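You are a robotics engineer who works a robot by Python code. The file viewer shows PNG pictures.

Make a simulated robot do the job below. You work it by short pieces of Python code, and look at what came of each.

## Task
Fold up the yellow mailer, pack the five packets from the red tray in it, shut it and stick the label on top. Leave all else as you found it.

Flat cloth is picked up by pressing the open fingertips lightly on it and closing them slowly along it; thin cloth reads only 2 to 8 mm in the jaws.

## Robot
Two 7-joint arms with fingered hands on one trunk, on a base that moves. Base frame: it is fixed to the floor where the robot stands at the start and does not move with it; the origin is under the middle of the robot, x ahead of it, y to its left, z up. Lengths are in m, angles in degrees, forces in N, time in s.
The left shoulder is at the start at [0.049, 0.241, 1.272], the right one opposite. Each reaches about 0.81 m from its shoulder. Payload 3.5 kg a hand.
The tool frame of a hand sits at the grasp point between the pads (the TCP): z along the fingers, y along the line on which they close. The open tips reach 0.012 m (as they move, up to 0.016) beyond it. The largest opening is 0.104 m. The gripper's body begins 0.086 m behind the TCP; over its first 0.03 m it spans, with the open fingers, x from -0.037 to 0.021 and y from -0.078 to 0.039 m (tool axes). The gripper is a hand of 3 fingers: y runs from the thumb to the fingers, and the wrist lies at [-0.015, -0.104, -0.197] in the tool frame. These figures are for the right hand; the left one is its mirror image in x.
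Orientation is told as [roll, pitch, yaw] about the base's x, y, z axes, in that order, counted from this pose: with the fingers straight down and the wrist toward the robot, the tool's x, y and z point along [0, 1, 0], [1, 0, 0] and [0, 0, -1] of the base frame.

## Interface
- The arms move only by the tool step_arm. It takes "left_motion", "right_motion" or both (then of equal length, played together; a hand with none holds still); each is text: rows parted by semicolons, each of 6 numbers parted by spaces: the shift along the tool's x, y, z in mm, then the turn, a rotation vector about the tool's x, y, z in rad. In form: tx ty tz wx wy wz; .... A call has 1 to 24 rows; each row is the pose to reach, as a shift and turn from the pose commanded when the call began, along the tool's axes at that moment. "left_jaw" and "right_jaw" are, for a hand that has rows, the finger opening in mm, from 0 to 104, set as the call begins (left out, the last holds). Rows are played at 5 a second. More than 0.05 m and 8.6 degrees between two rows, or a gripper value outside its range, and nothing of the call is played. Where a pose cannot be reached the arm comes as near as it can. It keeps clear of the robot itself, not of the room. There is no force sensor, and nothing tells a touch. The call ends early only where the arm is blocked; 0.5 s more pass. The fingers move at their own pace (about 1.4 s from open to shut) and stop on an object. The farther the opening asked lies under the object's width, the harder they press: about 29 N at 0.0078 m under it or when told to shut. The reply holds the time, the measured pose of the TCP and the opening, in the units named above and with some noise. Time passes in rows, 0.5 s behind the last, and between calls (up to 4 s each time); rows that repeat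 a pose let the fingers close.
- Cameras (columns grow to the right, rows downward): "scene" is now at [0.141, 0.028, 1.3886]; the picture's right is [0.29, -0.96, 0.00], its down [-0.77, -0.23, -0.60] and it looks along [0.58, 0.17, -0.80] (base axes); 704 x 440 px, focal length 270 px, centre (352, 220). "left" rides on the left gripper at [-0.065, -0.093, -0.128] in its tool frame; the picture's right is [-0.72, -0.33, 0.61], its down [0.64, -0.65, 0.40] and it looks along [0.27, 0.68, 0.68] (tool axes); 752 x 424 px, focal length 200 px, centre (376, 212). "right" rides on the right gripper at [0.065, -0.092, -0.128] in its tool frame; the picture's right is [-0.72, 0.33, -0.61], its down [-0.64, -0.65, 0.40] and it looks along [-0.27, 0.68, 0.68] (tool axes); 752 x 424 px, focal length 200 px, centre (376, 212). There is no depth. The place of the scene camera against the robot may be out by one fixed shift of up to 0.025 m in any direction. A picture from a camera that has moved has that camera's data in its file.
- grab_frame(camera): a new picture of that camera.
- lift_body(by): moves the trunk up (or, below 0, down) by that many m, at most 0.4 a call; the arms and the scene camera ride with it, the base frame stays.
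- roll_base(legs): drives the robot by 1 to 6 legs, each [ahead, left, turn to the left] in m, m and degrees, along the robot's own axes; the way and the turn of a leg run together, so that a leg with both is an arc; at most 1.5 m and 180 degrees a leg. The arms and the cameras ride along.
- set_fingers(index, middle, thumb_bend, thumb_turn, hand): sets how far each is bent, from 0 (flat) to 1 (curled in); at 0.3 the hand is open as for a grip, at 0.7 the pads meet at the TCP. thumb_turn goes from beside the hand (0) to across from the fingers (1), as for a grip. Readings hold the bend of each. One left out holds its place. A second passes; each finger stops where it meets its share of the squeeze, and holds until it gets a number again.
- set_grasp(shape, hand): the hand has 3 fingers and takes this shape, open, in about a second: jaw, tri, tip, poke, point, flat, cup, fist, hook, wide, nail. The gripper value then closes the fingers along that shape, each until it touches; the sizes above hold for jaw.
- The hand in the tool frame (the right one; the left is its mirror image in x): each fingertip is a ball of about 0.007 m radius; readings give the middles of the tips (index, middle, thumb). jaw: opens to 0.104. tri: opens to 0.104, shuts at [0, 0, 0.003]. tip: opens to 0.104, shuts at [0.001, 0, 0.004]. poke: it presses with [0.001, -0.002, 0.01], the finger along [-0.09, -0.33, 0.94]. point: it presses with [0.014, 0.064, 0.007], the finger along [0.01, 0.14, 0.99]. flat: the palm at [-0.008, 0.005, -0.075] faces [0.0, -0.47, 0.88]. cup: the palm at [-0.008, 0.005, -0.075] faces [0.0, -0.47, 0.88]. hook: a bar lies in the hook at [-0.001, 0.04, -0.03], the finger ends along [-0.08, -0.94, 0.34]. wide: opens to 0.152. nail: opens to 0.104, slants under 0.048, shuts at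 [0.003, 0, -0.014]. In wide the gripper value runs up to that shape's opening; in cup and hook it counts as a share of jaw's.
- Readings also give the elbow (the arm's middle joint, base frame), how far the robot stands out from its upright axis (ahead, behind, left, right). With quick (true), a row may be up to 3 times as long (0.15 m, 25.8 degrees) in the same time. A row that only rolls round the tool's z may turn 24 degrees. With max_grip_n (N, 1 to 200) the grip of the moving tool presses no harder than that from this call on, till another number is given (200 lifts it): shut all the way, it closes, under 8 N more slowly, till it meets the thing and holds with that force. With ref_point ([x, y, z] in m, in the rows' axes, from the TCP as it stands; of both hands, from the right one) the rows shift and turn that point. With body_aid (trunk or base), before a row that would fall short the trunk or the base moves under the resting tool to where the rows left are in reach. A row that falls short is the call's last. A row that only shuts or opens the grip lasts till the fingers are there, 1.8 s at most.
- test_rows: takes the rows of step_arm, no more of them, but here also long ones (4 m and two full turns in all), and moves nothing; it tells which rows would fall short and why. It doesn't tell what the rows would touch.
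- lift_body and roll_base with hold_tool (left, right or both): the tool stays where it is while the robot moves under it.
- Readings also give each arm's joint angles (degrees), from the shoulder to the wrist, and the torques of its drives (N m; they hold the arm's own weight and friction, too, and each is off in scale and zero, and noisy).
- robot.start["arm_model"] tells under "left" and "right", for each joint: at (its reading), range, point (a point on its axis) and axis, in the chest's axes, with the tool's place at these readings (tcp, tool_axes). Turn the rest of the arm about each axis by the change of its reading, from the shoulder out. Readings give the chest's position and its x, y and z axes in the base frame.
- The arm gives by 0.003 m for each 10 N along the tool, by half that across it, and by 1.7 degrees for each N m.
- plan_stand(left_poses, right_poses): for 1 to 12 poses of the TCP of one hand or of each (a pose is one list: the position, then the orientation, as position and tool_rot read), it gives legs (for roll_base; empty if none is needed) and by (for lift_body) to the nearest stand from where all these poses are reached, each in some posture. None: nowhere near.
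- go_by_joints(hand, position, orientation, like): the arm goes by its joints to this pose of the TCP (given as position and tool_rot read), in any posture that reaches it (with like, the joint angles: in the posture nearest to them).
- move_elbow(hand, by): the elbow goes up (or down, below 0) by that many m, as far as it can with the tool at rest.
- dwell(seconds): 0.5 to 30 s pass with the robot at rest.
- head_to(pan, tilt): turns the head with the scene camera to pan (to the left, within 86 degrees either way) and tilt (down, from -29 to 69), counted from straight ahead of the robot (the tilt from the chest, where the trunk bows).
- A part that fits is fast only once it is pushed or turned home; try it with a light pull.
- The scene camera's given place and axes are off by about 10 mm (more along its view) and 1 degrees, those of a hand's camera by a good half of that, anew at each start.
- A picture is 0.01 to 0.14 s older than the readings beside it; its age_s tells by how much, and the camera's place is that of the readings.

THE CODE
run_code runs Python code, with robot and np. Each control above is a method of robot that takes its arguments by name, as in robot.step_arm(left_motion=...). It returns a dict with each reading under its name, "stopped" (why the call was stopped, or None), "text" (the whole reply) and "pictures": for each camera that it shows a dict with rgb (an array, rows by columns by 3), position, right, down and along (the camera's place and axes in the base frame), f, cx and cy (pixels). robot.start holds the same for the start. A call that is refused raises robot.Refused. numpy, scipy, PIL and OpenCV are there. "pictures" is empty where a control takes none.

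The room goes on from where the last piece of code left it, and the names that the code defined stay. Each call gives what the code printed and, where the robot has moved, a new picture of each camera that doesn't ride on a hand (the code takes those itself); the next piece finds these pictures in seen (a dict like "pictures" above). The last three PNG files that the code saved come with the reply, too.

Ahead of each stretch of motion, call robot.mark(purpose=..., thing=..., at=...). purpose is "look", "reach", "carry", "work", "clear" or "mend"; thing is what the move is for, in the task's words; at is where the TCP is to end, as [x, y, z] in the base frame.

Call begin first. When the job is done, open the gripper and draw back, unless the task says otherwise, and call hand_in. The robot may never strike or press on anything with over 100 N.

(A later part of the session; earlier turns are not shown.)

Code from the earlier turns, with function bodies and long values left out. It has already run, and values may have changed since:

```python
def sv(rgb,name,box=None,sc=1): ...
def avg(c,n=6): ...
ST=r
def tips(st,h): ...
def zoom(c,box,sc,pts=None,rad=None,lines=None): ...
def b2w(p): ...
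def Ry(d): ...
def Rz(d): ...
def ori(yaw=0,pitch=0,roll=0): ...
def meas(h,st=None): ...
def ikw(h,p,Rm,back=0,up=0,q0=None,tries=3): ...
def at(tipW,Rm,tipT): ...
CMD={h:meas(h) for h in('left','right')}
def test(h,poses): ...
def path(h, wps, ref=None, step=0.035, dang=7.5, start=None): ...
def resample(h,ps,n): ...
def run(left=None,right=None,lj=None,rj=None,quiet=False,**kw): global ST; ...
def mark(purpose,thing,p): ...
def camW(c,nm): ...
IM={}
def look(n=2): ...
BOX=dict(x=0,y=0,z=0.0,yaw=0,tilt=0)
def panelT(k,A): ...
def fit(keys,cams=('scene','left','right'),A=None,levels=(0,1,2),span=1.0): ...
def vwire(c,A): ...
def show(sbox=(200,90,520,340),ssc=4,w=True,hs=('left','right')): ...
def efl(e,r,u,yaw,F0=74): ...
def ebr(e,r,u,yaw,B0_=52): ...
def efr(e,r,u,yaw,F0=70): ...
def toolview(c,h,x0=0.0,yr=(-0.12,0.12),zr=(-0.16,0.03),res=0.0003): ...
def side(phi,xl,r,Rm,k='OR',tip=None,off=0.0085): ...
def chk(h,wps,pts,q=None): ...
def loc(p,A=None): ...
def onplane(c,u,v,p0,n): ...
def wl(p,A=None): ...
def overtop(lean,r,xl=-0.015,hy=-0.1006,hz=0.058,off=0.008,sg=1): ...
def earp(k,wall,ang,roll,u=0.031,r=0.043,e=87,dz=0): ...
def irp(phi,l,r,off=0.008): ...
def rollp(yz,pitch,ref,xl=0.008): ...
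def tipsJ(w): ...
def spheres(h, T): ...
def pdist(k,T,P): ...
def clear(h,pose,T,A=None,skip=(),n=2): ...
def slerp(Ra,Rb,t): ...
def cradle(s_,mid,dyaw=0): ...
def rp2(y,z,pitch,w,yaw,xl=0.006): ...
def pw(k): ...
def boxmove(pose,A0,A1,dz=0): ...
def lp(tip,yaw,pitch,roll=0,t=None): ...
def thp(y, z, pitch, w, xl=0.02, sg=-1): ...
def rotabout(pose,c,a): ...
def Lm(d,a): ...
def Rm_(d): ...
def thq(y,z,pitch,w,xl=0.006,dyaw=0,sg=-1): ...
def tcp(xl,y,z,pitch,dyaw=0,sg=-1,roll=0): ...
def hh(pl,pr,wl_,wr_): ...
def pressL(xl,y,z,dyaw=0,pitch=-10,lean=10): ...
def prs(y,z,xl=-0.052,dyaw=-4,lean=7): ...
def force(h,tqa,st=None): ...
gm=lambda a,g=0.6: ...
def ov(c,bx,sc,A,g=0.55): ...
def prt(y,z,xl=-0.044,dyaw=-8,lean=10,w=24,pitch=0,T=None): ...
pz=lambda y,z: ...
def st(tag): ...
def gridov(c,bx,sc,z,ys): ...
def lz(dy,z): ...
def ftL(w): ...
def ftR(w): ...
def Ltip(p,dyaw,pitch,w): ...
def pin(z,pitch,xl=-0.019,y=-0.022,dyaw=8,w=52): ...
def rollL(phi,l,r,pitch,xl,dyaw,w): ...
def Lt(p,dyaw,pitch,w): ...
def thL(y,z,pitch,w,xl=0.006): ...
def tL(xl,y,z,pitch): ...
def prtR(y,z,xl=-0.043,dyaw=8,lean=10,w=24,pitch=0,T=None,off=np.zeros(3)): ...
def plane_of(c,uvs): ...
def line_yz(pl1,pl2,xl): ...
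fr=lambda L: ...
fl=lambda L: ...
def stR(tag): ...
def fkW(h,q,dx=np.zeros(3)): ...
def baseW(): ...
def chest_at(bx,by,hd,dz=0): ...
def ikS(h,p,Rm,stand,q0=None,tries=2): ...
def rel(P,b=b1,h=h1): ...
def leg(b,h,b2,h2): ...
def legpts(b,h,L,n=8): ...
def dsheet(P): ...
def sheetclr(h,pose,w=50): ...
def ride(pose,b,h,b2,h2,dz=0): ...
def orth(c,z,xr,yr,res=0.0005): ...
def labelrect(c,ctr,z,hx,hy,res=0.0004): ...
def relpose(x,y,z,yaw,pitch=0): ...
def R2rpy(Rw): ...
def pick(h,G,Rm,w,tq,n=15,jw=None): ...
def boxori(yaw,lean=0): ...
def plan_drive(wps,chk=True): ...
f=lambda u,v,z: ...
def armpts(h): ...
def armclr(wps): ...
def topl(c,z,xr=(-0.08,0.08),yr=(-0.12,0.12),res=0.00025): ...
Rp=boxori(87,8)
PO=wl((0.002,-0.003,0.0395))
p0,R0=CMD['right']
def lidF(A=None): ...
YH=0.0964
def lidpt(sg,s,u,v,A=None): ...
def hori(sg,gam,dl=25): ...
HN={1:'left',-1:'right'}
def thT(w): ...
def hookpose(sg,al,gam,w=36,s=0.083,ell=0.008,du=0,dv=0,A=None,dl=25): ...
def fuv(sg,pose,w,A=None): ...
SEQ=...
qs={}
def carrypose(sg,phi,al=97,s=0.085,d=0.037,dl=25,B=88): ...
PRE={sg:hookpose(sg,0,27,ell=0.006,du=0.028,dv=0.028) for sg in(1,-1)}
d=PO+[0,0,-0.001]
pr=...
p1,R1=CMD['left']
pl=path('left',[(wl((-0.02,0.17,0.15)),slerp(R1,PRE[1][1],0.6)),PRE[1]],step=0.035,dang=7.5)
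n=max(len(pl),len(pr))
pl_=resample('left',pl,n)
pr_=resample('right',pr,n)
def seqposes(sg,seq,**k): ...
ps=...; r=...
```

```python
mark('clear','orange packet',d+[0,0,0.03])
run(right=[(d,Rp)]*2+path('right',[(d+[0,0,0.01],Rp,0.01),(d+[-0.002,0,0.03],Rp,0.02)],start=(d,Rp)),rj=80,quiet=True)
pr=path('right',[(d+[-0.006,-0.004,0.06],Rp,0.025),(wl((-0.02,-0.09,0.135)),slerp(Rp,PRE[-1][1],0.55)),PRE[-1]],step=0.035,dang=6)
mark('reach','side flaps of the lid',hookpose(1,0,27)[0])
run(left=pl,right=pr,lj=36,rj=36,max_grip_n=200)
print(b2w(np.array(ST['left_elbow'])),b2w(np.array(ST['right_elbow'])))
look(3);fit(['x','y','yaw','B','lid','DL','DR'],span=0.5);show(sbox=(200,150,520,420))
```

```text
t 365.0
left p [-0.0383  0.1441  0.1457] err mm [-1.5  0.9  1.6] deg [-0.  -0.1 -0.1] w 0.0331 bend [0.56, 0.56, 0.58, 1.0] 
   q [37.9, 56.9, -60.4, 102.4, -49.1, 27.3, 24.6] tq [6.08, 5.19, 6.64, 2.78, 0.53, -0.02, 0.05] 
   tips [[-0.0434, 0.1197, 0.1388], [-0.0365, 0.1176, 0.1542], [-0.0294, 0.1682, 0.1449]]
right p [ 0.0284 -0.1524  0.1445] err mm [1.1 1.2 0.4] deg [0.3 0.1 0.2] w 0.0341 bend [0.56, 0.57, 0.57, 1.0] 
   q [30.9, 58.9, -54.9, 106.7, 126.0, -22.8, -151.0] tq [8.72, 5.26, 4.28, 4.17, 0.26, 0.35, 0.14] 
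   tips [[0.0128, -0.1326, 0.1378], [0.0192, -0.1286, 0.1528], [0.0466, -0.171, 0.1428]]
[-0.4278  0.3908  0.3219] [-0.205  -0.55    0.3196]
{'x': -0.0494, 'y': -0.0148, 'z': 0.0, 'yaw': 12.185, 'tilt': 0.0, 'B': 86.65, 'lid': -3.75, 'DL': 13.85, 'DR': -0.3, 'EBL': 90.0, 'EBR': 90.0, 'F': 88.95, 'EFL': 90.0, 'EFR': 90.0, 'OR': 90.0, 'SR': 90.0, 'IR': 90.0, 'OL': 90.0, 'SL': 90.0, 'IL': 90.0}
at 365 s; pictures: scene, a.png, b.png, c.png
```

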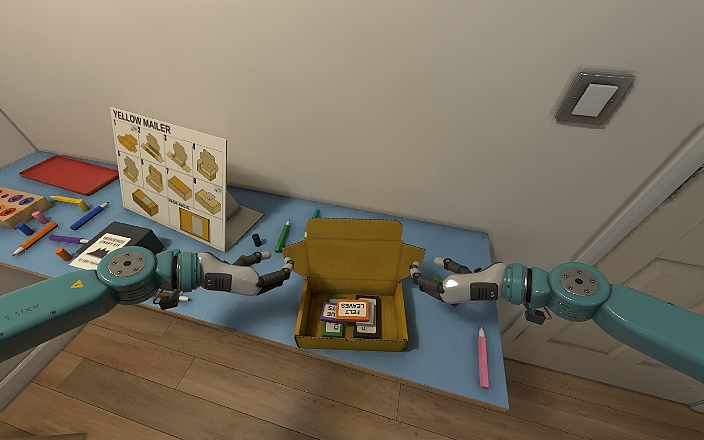

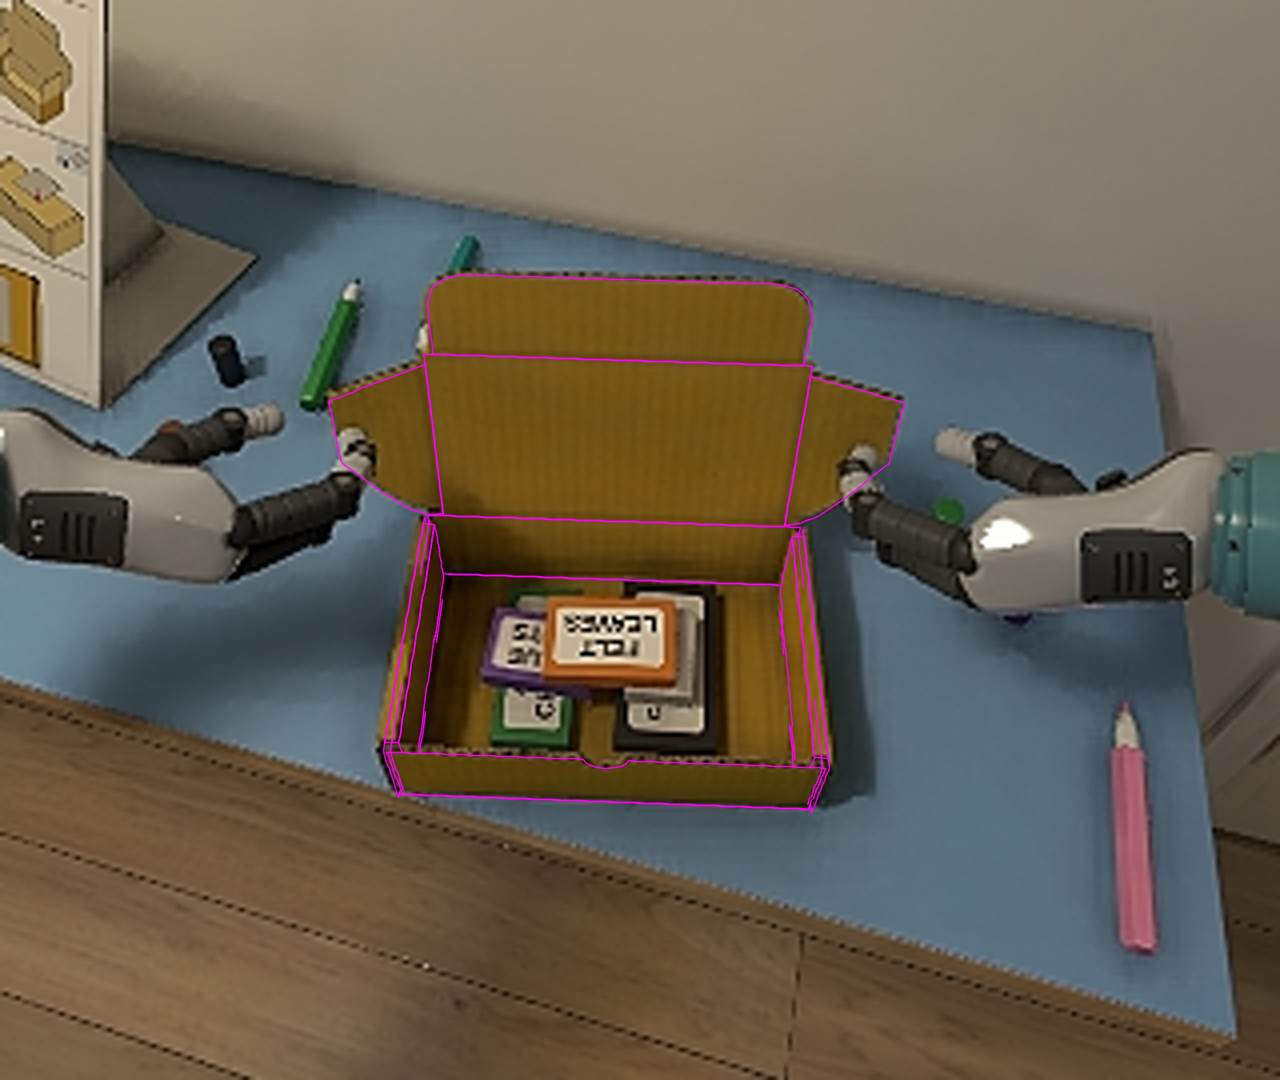

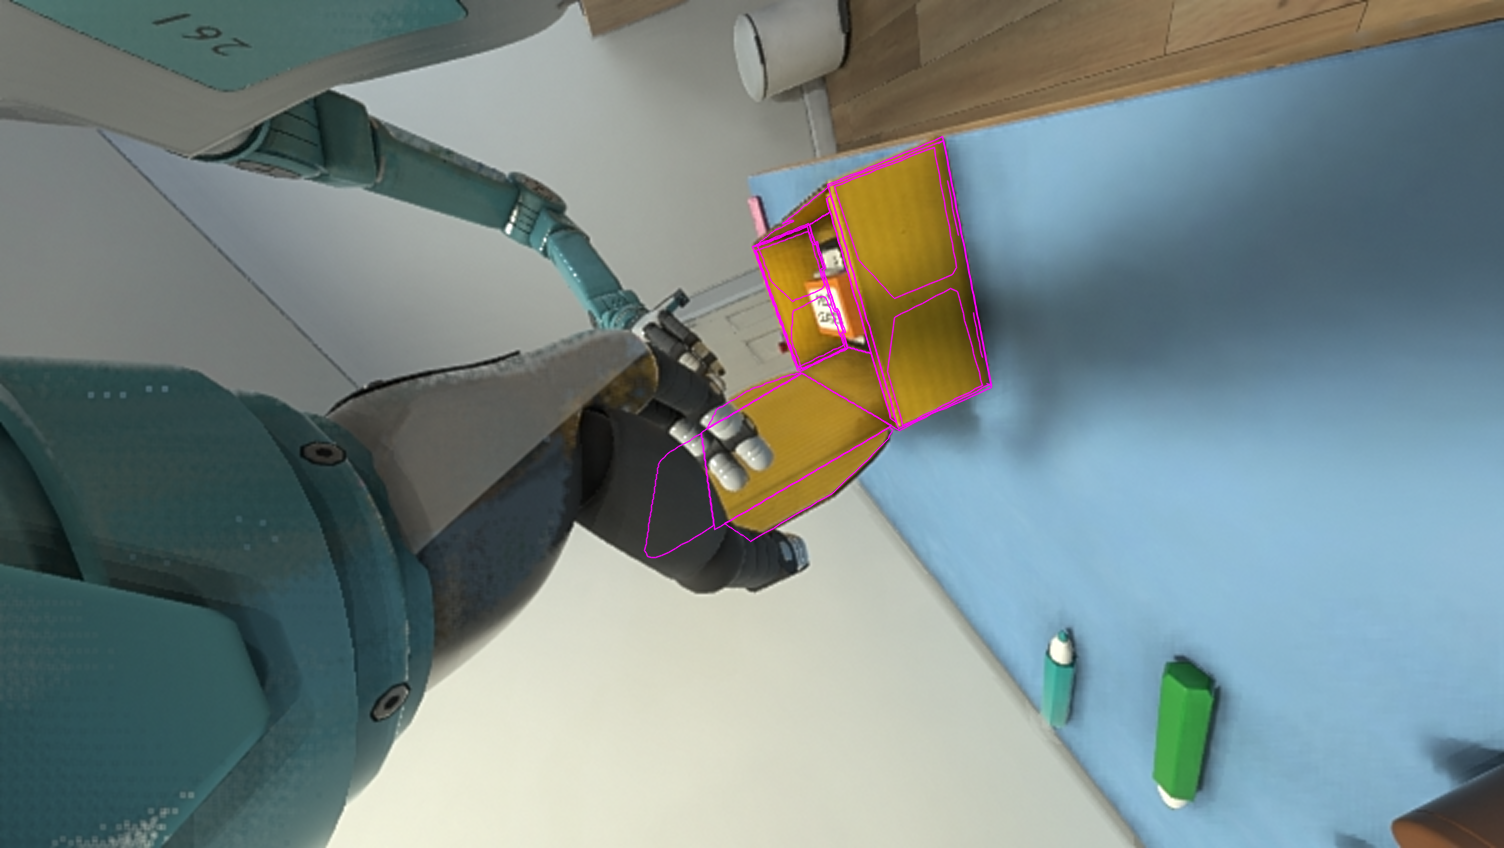

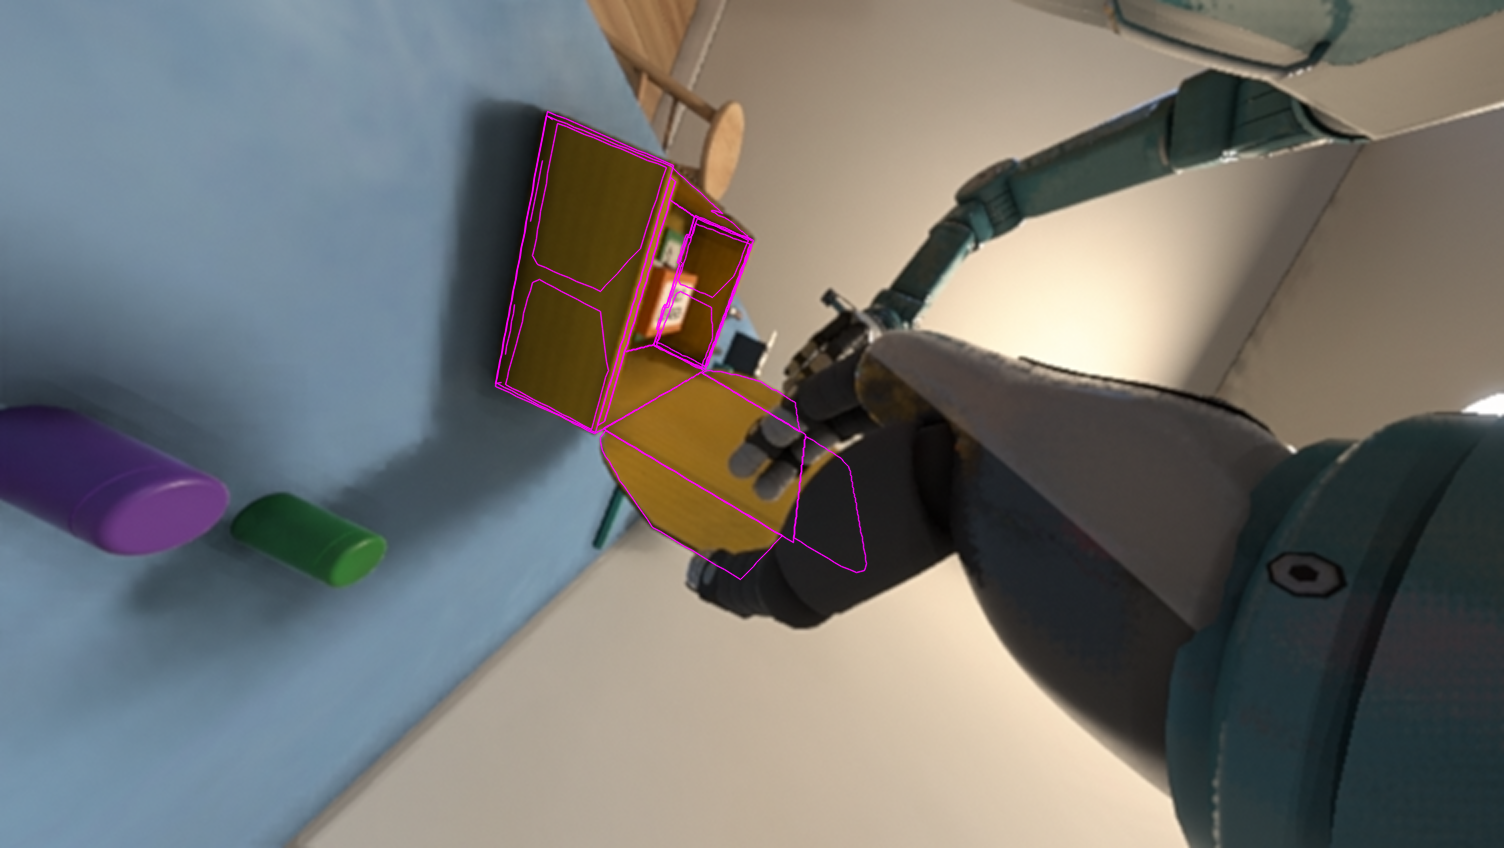

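```python
from scipy.optimize import brentq
SIG=43
def hook2(sg,al,gam,w=34,s=0.083,r=0.041,du=0,dv=0,A=None,dl=25):
    a=np.radians(al);e=np.array([np.cos(a),np.sin(a)]);nn=np.array([np.sin(a),-np.cos(a)])
    Rm=hori(sg,gam,dl);o,es,ey,ev=lidF(A)
    k=Rm@np.array([0,-np.sin(np.radians(SIG)),-np.cos(np.radians(SIG))]);k=np.array([sg*k@ey,k@ev]);k/=np.linalg.norm(k)
    ke,kn=k@e,k@nn;rho=0.0088;off=rho
    if kn<0:   # link crosses the flap plane: the edge touches the pad
        off=max(rho,(rho+(0.0495-r)*(-kn))/max(ke,0.3)) if (0.0495-r)>rho*(-kn) else rho
    b=r*e+off*nn
    return at(lidpt(sg,s,b[0]+du,b[1]+dv,A),Rm,thT(w)),Rm
SEQ2=[]
for al in(0,8,16,25,35,45,55,65,72):
    g=brentq(lambda g:fuv(1,hook2(1,al,g)[0:2],34)[1,2]-0.0078,-40,50,xtol=0.2);SEQ2.append((al,round(g,1)))
SEQ2+=[(82,SEQ2[-1][1]+1),(92,-13),(101,-7)]
for al,g in SEQ2:
    P={sg:hook2(sg,al,g) for sg in(1,-1)};print(al,g,fuv(1,P[1],34)[1:].tolist(),hh(P[1],P[-1],34,34)[0])
for sg in(1,-1):
    ps=path(HN[sg],[hook2(sg,0,SEQ2[0][1],du=0.004,dv=-0.0005)]+[hook2(sg,*x) for x in SEQ2]+[carrypose(sg,p)[0] for p in(80,60,45,33)],step=0.05,dang=8.4)
    print(len(ps));test(HN[sg],ps[:24]);print(fuv(sg,meas(HN[sg]),34))
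```

```text
0 28.5 [[0.0902, -0.0052, 0.0078], [0.0826, 0.0401, -0.0126]] 166.5
8 21.2 [[0.0909, -0.0059, 0.0078], [0.0827, 0.0414, -0.0067]] 160.0
16 13.9 [[0.0917, -0.0068, 0.0078], [0.0827, 0.0419, -0.0007]] 151.0
25 6.0 [[0.0925, -0.0079, 0.0079], [0.0827, 0.0414, 0.0062]] 140.0
35 -2.7 [[0.0934, -0.0093, 0.0078], [0.0827, 0.0395, 0.0135]] 124.9
45 -11.1 [[0.0943, -0.011, 0.0078], [0.0827, 0.0362, 0.0204]] 109.7
55 -18.9 [[0.0951, -0.0131, 0.0078], [0.0827, 0.0317, 0.0266]] 87.6
65 -25.9 [[0.0958, -0.016, 0.0078], [0.0827, 0.0261, 0.032]] 60.7
72 -30.3 [[0.0962, -0.0185, 0.0078], [0.0827, 0.0215, 0.0351]] 42.9
82 -29.3 [[0.0961, -0.026, 0.0117], [0.0827, 0.0144, 0.0383]] 30.6
92 -13 [[0.0945, -0.0396, 0.026], [0.0827, 0.0071, 0.0402]] 49.1
101 -7 [[0.0939, -0.0476, 0.0316], [0.0827, 0.0004, 0.0409]] 42.1
20
every row is in reach
left fingertips at the last pose, as now bent (base frame): [[0.533, 0.093, 0.871], [0.54, 0.096, 0.886], [0.51, 0.138, 0.877]]
[[0.0754 0.0342 0.0426]
 [0.0915 0.031  0.0382]
 [0.0839 0.0767 0.0189]]
20
every row is in reach
right fingertips at the last pose, as now bent (base frame): [[0.599, -0.022, 0.871], [0.606, -0.019, 0.886], [0.626, -0.066, 0.876]]
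[[0.0747 0.0322 0.04  ]
 [0.0908 0.029  0.0355]
 [0.0829 0.0747 0.0162]]
at 365 s; pictures: scene
```

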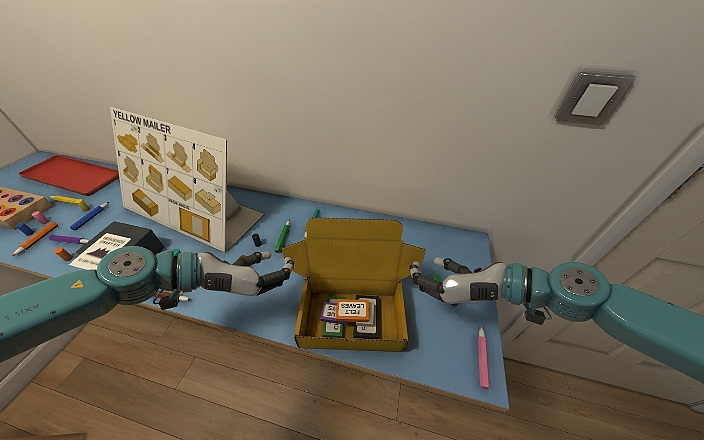

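```python
OFF={sg:meas(HN[sg])[0]-CMD[HN[sg]][0] for sg in(1,-1)};print(OFF)
g0=28.5
P={sg:path(HN[sg],[(*hook2(sg,0,g0,du=0.027,dv=0.011),0.012),(*hook2(sg,0,g0,du=0.013,dv=0.002),0.008),(*hook2(sg,0,g0,du=0.001,dv=0.0008),0.006)]) for sg in(1,-1)}
run(left=P[1],right=P[-1])
tqL=np.array(ST['left_joint torques']);tqR=np.array(ST['right_joint torques'])
def tipsuv(sg,A=None):
    o,es,ey,ev=lidF(A);Q=b2w(tips(ST,HN[sg]))-o;return np.c_[Q@es,sg*(Q@ey)-YH,Q@ev].round(4).tolist()
print(tipsuv(1),tipsuv(-1))
look(2)
def show3(w=True,sb=(255,195,455,370)):
    sv(zoom(IM['scene'],sb,6,lines=vwire(IM['scene'],BOX) if w else None),'a.png')
    sv(zoom(IM['left'],(290,50,560,330),4,lines=vwire(IM['left'],BOX) if w else None),'b.png')
    sv(zoom(IM['right'],(192,50,462,330),4,lines=vwire(IM['right'],BOX) if w else None),'c.png')
show3(False)
```

```text
{1: array([-0.0015,  0.0009,  0.0016]), -1: array([0.0011, 0.0012, 0.0004])}
t 367.2
left p [-0.0017  0.1165  0.141 ] err mm [0.  0.5 0.3] deg [-0.2 -0.1  0.1] w 0.0362 bend [0.56, 0.56, 0.55, 1.0] 
   q [43.9, 49.2, -64.1, 95.7, -52.7, 28.2, 28.0] tq [7.03, 3.12, 6.79, 3.47, 0.49, -0.05, 0.06] 
   tips [[-0.0073, 0.0922, 0.1342], [-0.0004, 0.09, 0.1496], [0.0078, 0.1404, 0.1401]]
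right p [ 0.0493 -0.1133  0.1403] err mm [ 1.3  0.9 -0.4] deg [0.4 0.2 0. ] w 0.0375 bend [0.56, 0.57, 0.54, 1.0] 
   q [37.6, 51.3, -58.6, 100.2, 120.3, -24.7, -145.6] tq [9.67, 3.23, 4.74, 4.0, 0.43, 0.26, 0.06] 
   tips [[0.0332, -0.0938, 0.1336], [0.0395, -0.0897, 0.1487], [0.0682, -0.1326, 0.1386]]
[[0.0747, -0.0007, 0.0129], [0.0908, -0.0043, 0.0085], [0.0837, 0.0432, -0.0112]] [[0.0742, -0.0018, 0.0124], [0.09, -0.0044, 0.0073], [0.0824, 0.0436, -0.0128]]
at 367 s; pictures: scene, a.png, b.png, c.png
```

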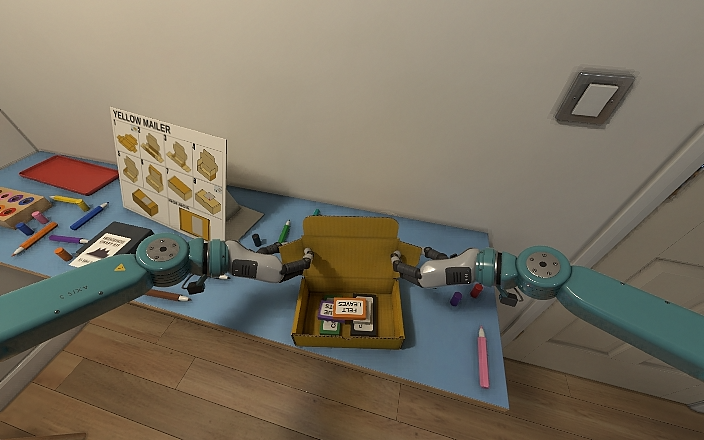

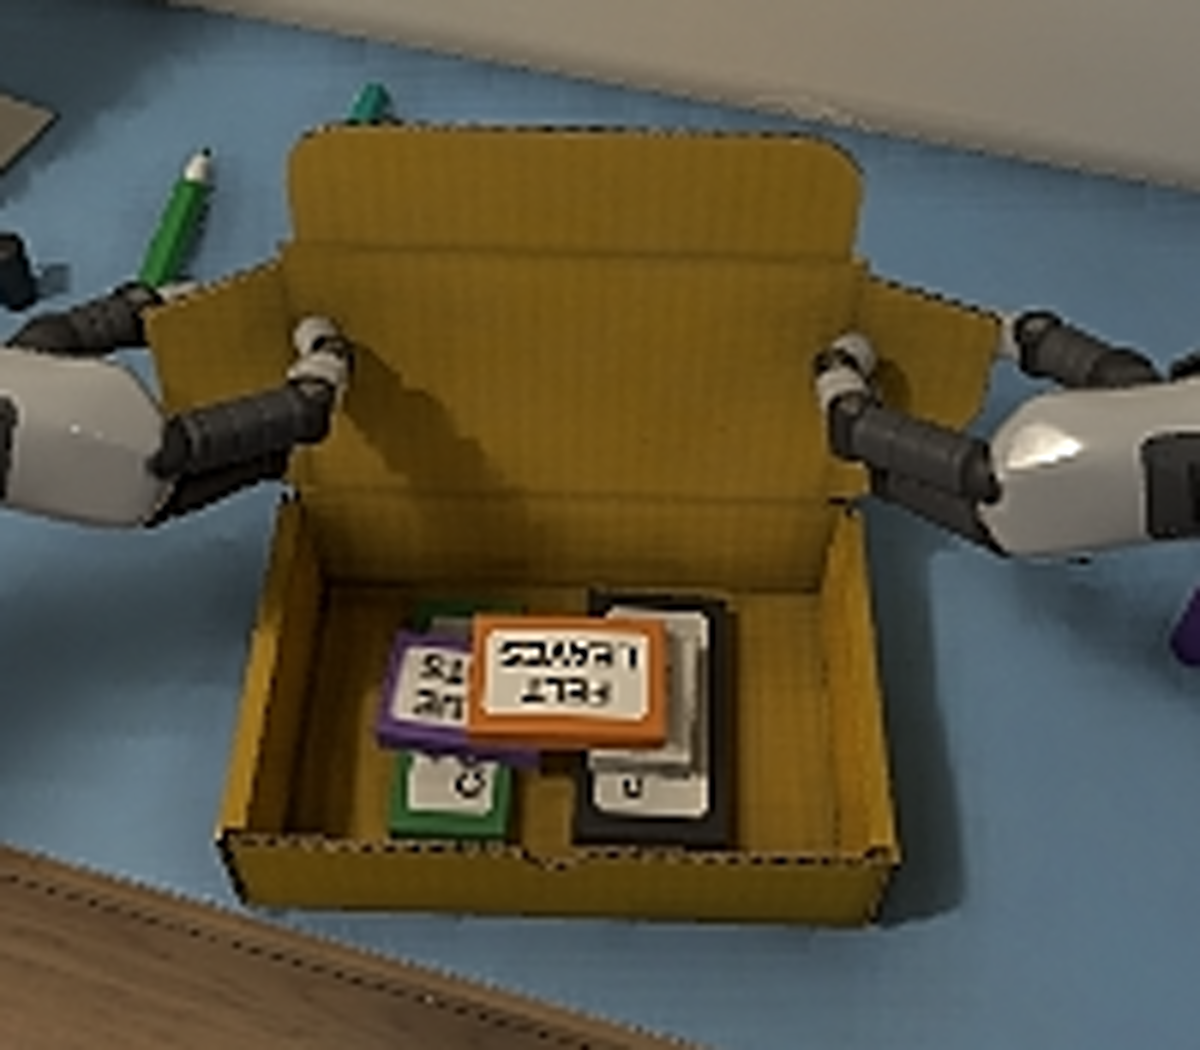

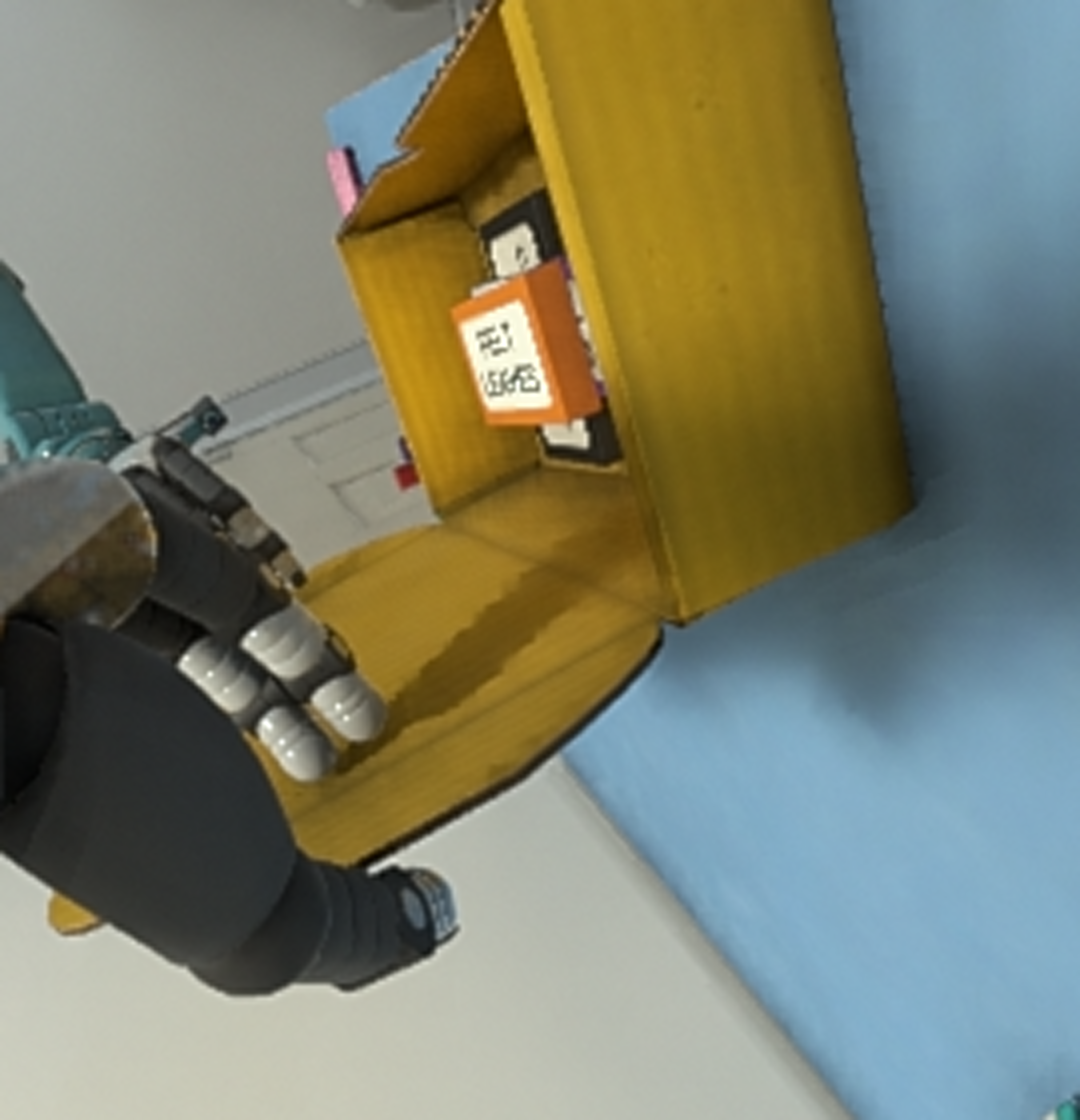

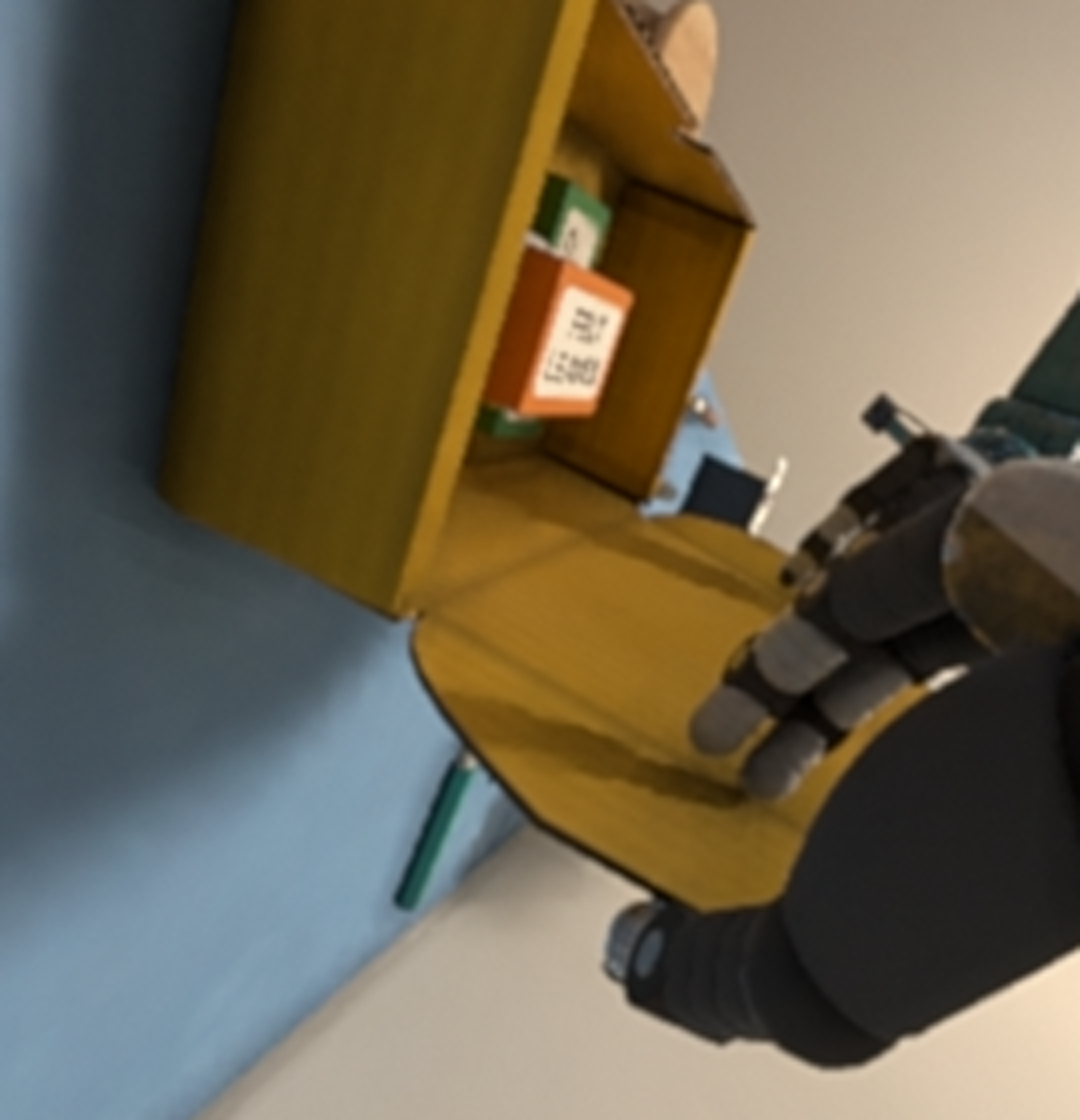

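```python
Bprev=dict(BOX)
fit(['y','x','yaw','B','lid','DL','DR'],span=1.3);fit(['y','x','yaw','B','lid','DL','DR'],span=0.4)
print(tipsuv(1),tipsuv(-1));show3(True)
```

```text
{'x': -0.0458, 'y': -0.0091, 'z': 0.0, 'yaw': 12.535, 'tilt': 0.0, 'B': 86.65, 'lid': -3.75, 'DL': 13.85, 'DR': 2.85, 'EBL': 90.0, 'EBR': 90.0, 'F': 88.95, 'EFL': 90.0, 'EFR': 90.0, 'OR': 90.0, 'SR': 90.0, 'IR': 90.0, 'OL': 90.0, 'SL': 90.0, 'IL': 90.0}
{'x': -0.0461, 'y': -0.0091, 'z': 0.0, 'yaw': 12.71, 'tilt': 0.0, 'B': 86.65, 'lid': -3.75, 'DL': 13.1, 'DR': 2.85, 'EBL': 90.0, 'EBR': 90.0, 'F': 88.95, 'EFL': 90.0, 'EFR': 90.0, 'OR': 90.0, 'SR': 90.0, 'IR': 90.0, 'OL': 90.0, 'SL': 90.0, 'IL': 90.0}
[[0.0743, -0.0062, 0.0164], [0.0903, -0.0098, 0.0121], [0.0833, 0.0376, -0.008]] [[0.0735, 0.0037, 0.0177], [0.0893, 0.0011, 0.0126], [0.0817, 0.0492, -0.0071]]
at 367 s; pictures: a.png, b.png, c.png
```

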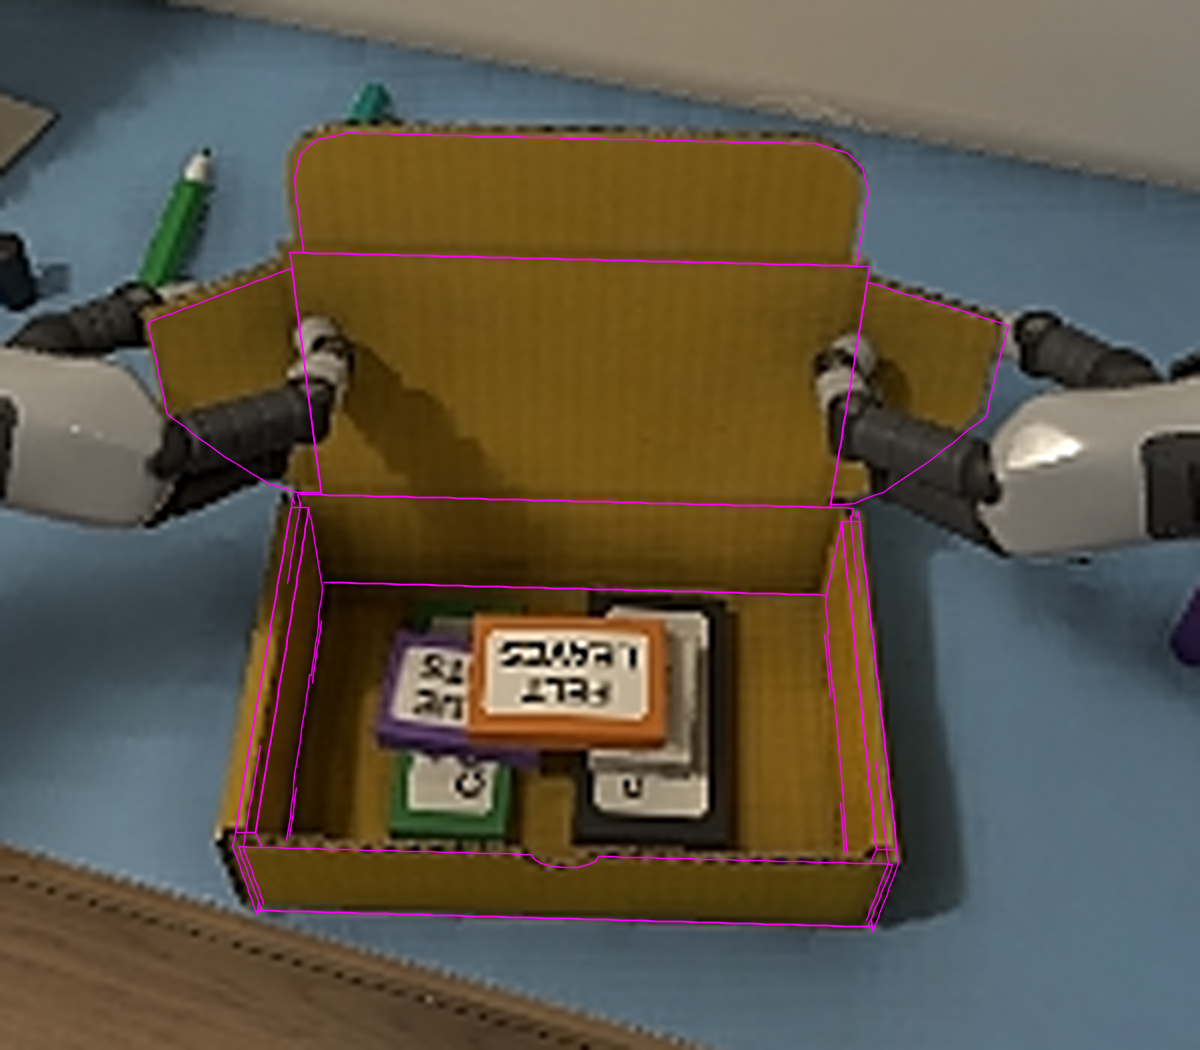

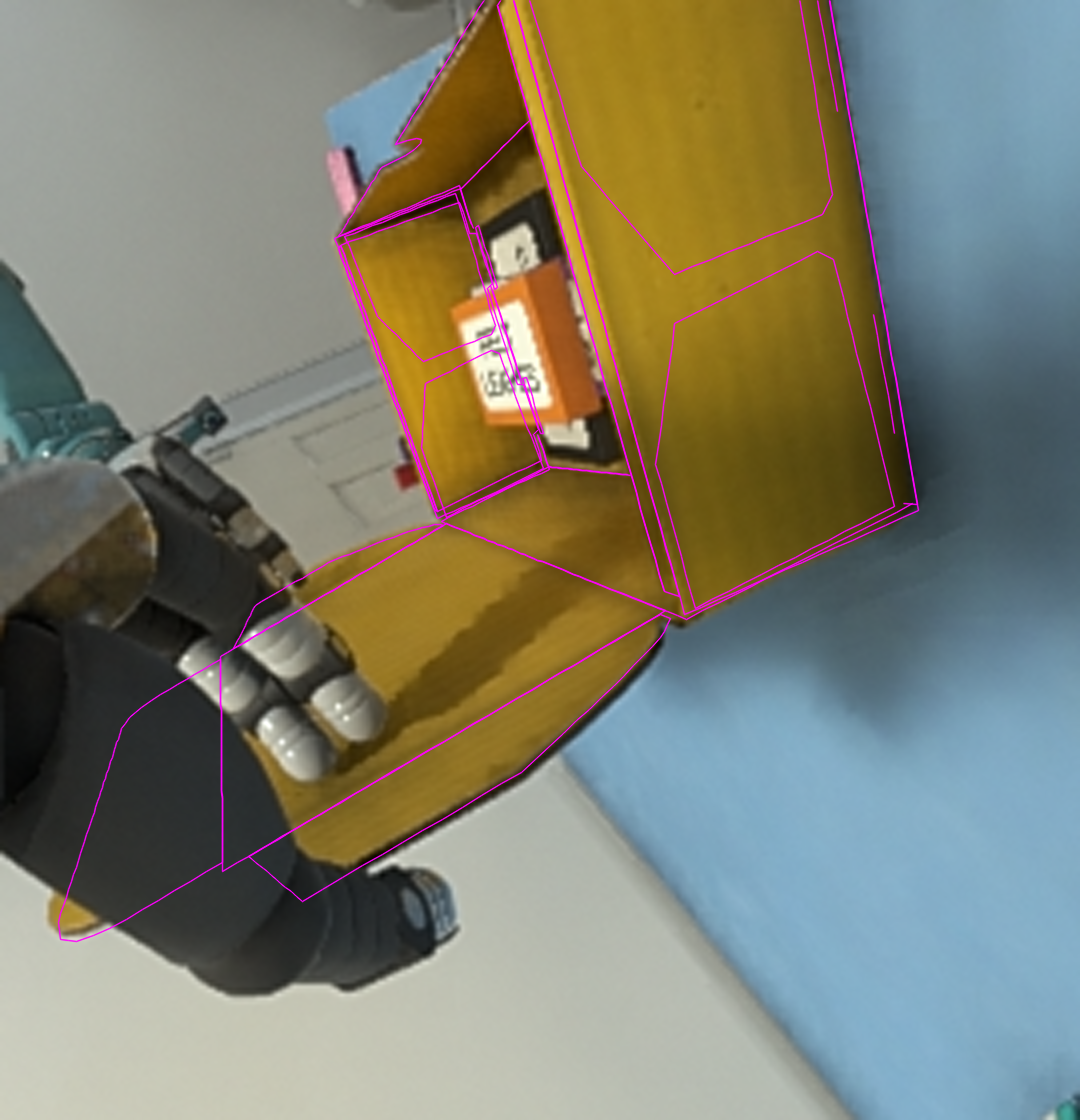

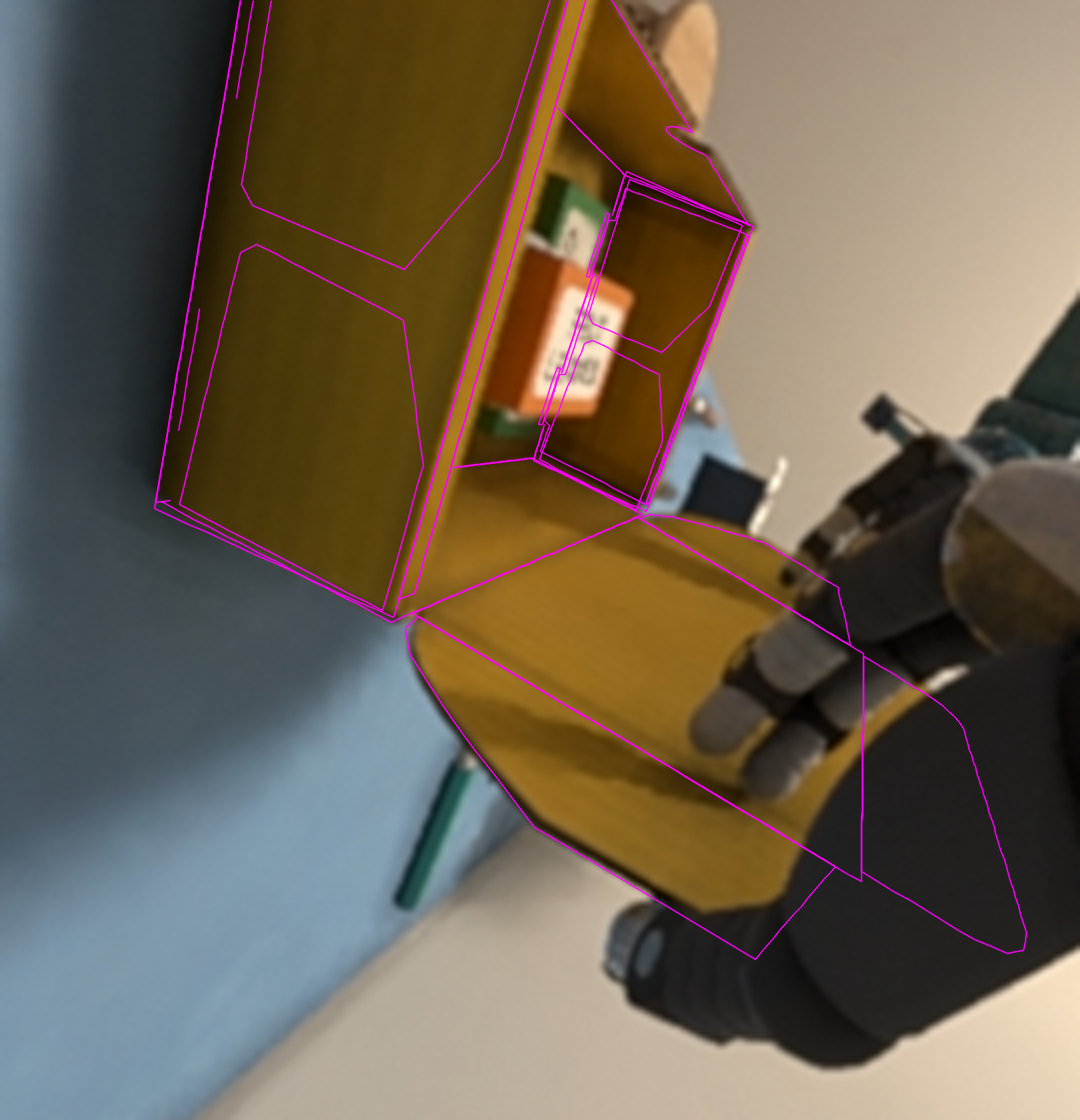

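```python
gt=np.array([(0,28.5),(8,21.5),(16,14.5),(25,7),(35,-1.5),(45,-9.5),(55,-16.5),(65,-21),(75,-22),(85,-18),(93,-12),(101,-7)],float)
gam=lambda al:float(np.interp(al,gt[:,0],gt[:,1]))
H=lambda sg,al,**k:hook2(sg,al,gam(al),w=35,**k)
PR=[H(-1,0,du=0.009,dv=-0.0005),H(-1,0,du=0.003,dv=-0.001),H(-1,2)]+[H(-1,a) for a in(6,11,16,21,27,33,39,45)]
PL=[H(1,2,du=-0.001,dv=0.001),H(1,5),H(1,8)]+[H(1,a) for a in(12,16,20,25,30,35,40,45)]
mark('work','fold in the side flaps of the lid',H(1,101)[0])
run(left=PL,right=PR)
print(force('left',tqL),force('right',tqR))
look(2);BOX['DL']=BOX['DR']=45;fit(['y','x','yaw','lid','DL','DR','B'],span=1.0);print(tipsuv(1),tipsuv(-1));show3(True)
```

```text
t 370.2
left p [-0.0124  0.108   0.1441] err mm [ 1.2 -0.1 -0.7] deg [-0.3  0.1 -0. ] w 0.0342 bend [0.56, 0.57, 0.57, 1.0] 
   q [76.4, 42.8, -117.4, 118.0, -29.4, -50.3, 34.5] tq [7.42, 0.15, 7.12, 2.98, -0.99, 0.12, 0.1] 
   tips [[-0.0018, 0.0854, 0.1373], [0.0045, 0.0894, 0.1522], [-0.0197, 0.132, 0.1419]]
right p [ 0.0325 -0.101   0.1461] err mm [-1.1 -0.   1.3] deg [0.1 0.3 0.1] w 0.0342 bend [0.58, 0.58, 0.57, 1.0] 
   q [77.1, 41.5, -119.2, 120.1, 152.4, 56.8, -145.3] tq [10.92, -0.98, 5.0, 3.87, -0.96, 0.06, 0.11] 
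   tips [[0.0325, -0.078, 0.1393], [0.0382, -0.0777, 0.1552], [0.0372, -0.1282, 0.1457]]
[ 8.  -5.2 -3.8] [ 4.6 10.5 -3.6]
{'x': -0.0431, 'y': -0.0026, 'z': 0.0, 'yaw': 12.36, 'tilt': 0.0, 'B': 86.65, 'lid': -3.0, 'DL': 56.25, 'DR': 42.0, 'EBL': 90.0, 'EBR': 90.0, 'F': 88.95, 'EFL': 90.0, 'EFR': 90.0, 'OR': 90.0, 'SR': 90.0, 'IR': 90.0, 'OL': 90.0, 'SL': 90.0, 'IL': 90.0}
[[0.0775, -0.0193, 0.0167], [0.093, -0.0167, 0.0114], [0.0812, 0.0301, 0.0247]] [[0.0793, -0.0066, 0.0184], [0.0957, -0.0057, 0.0146], [0.085, 0.0435, 0.0252]]
at 370 s; pictures: scene, a.png, b.png, c.png
```

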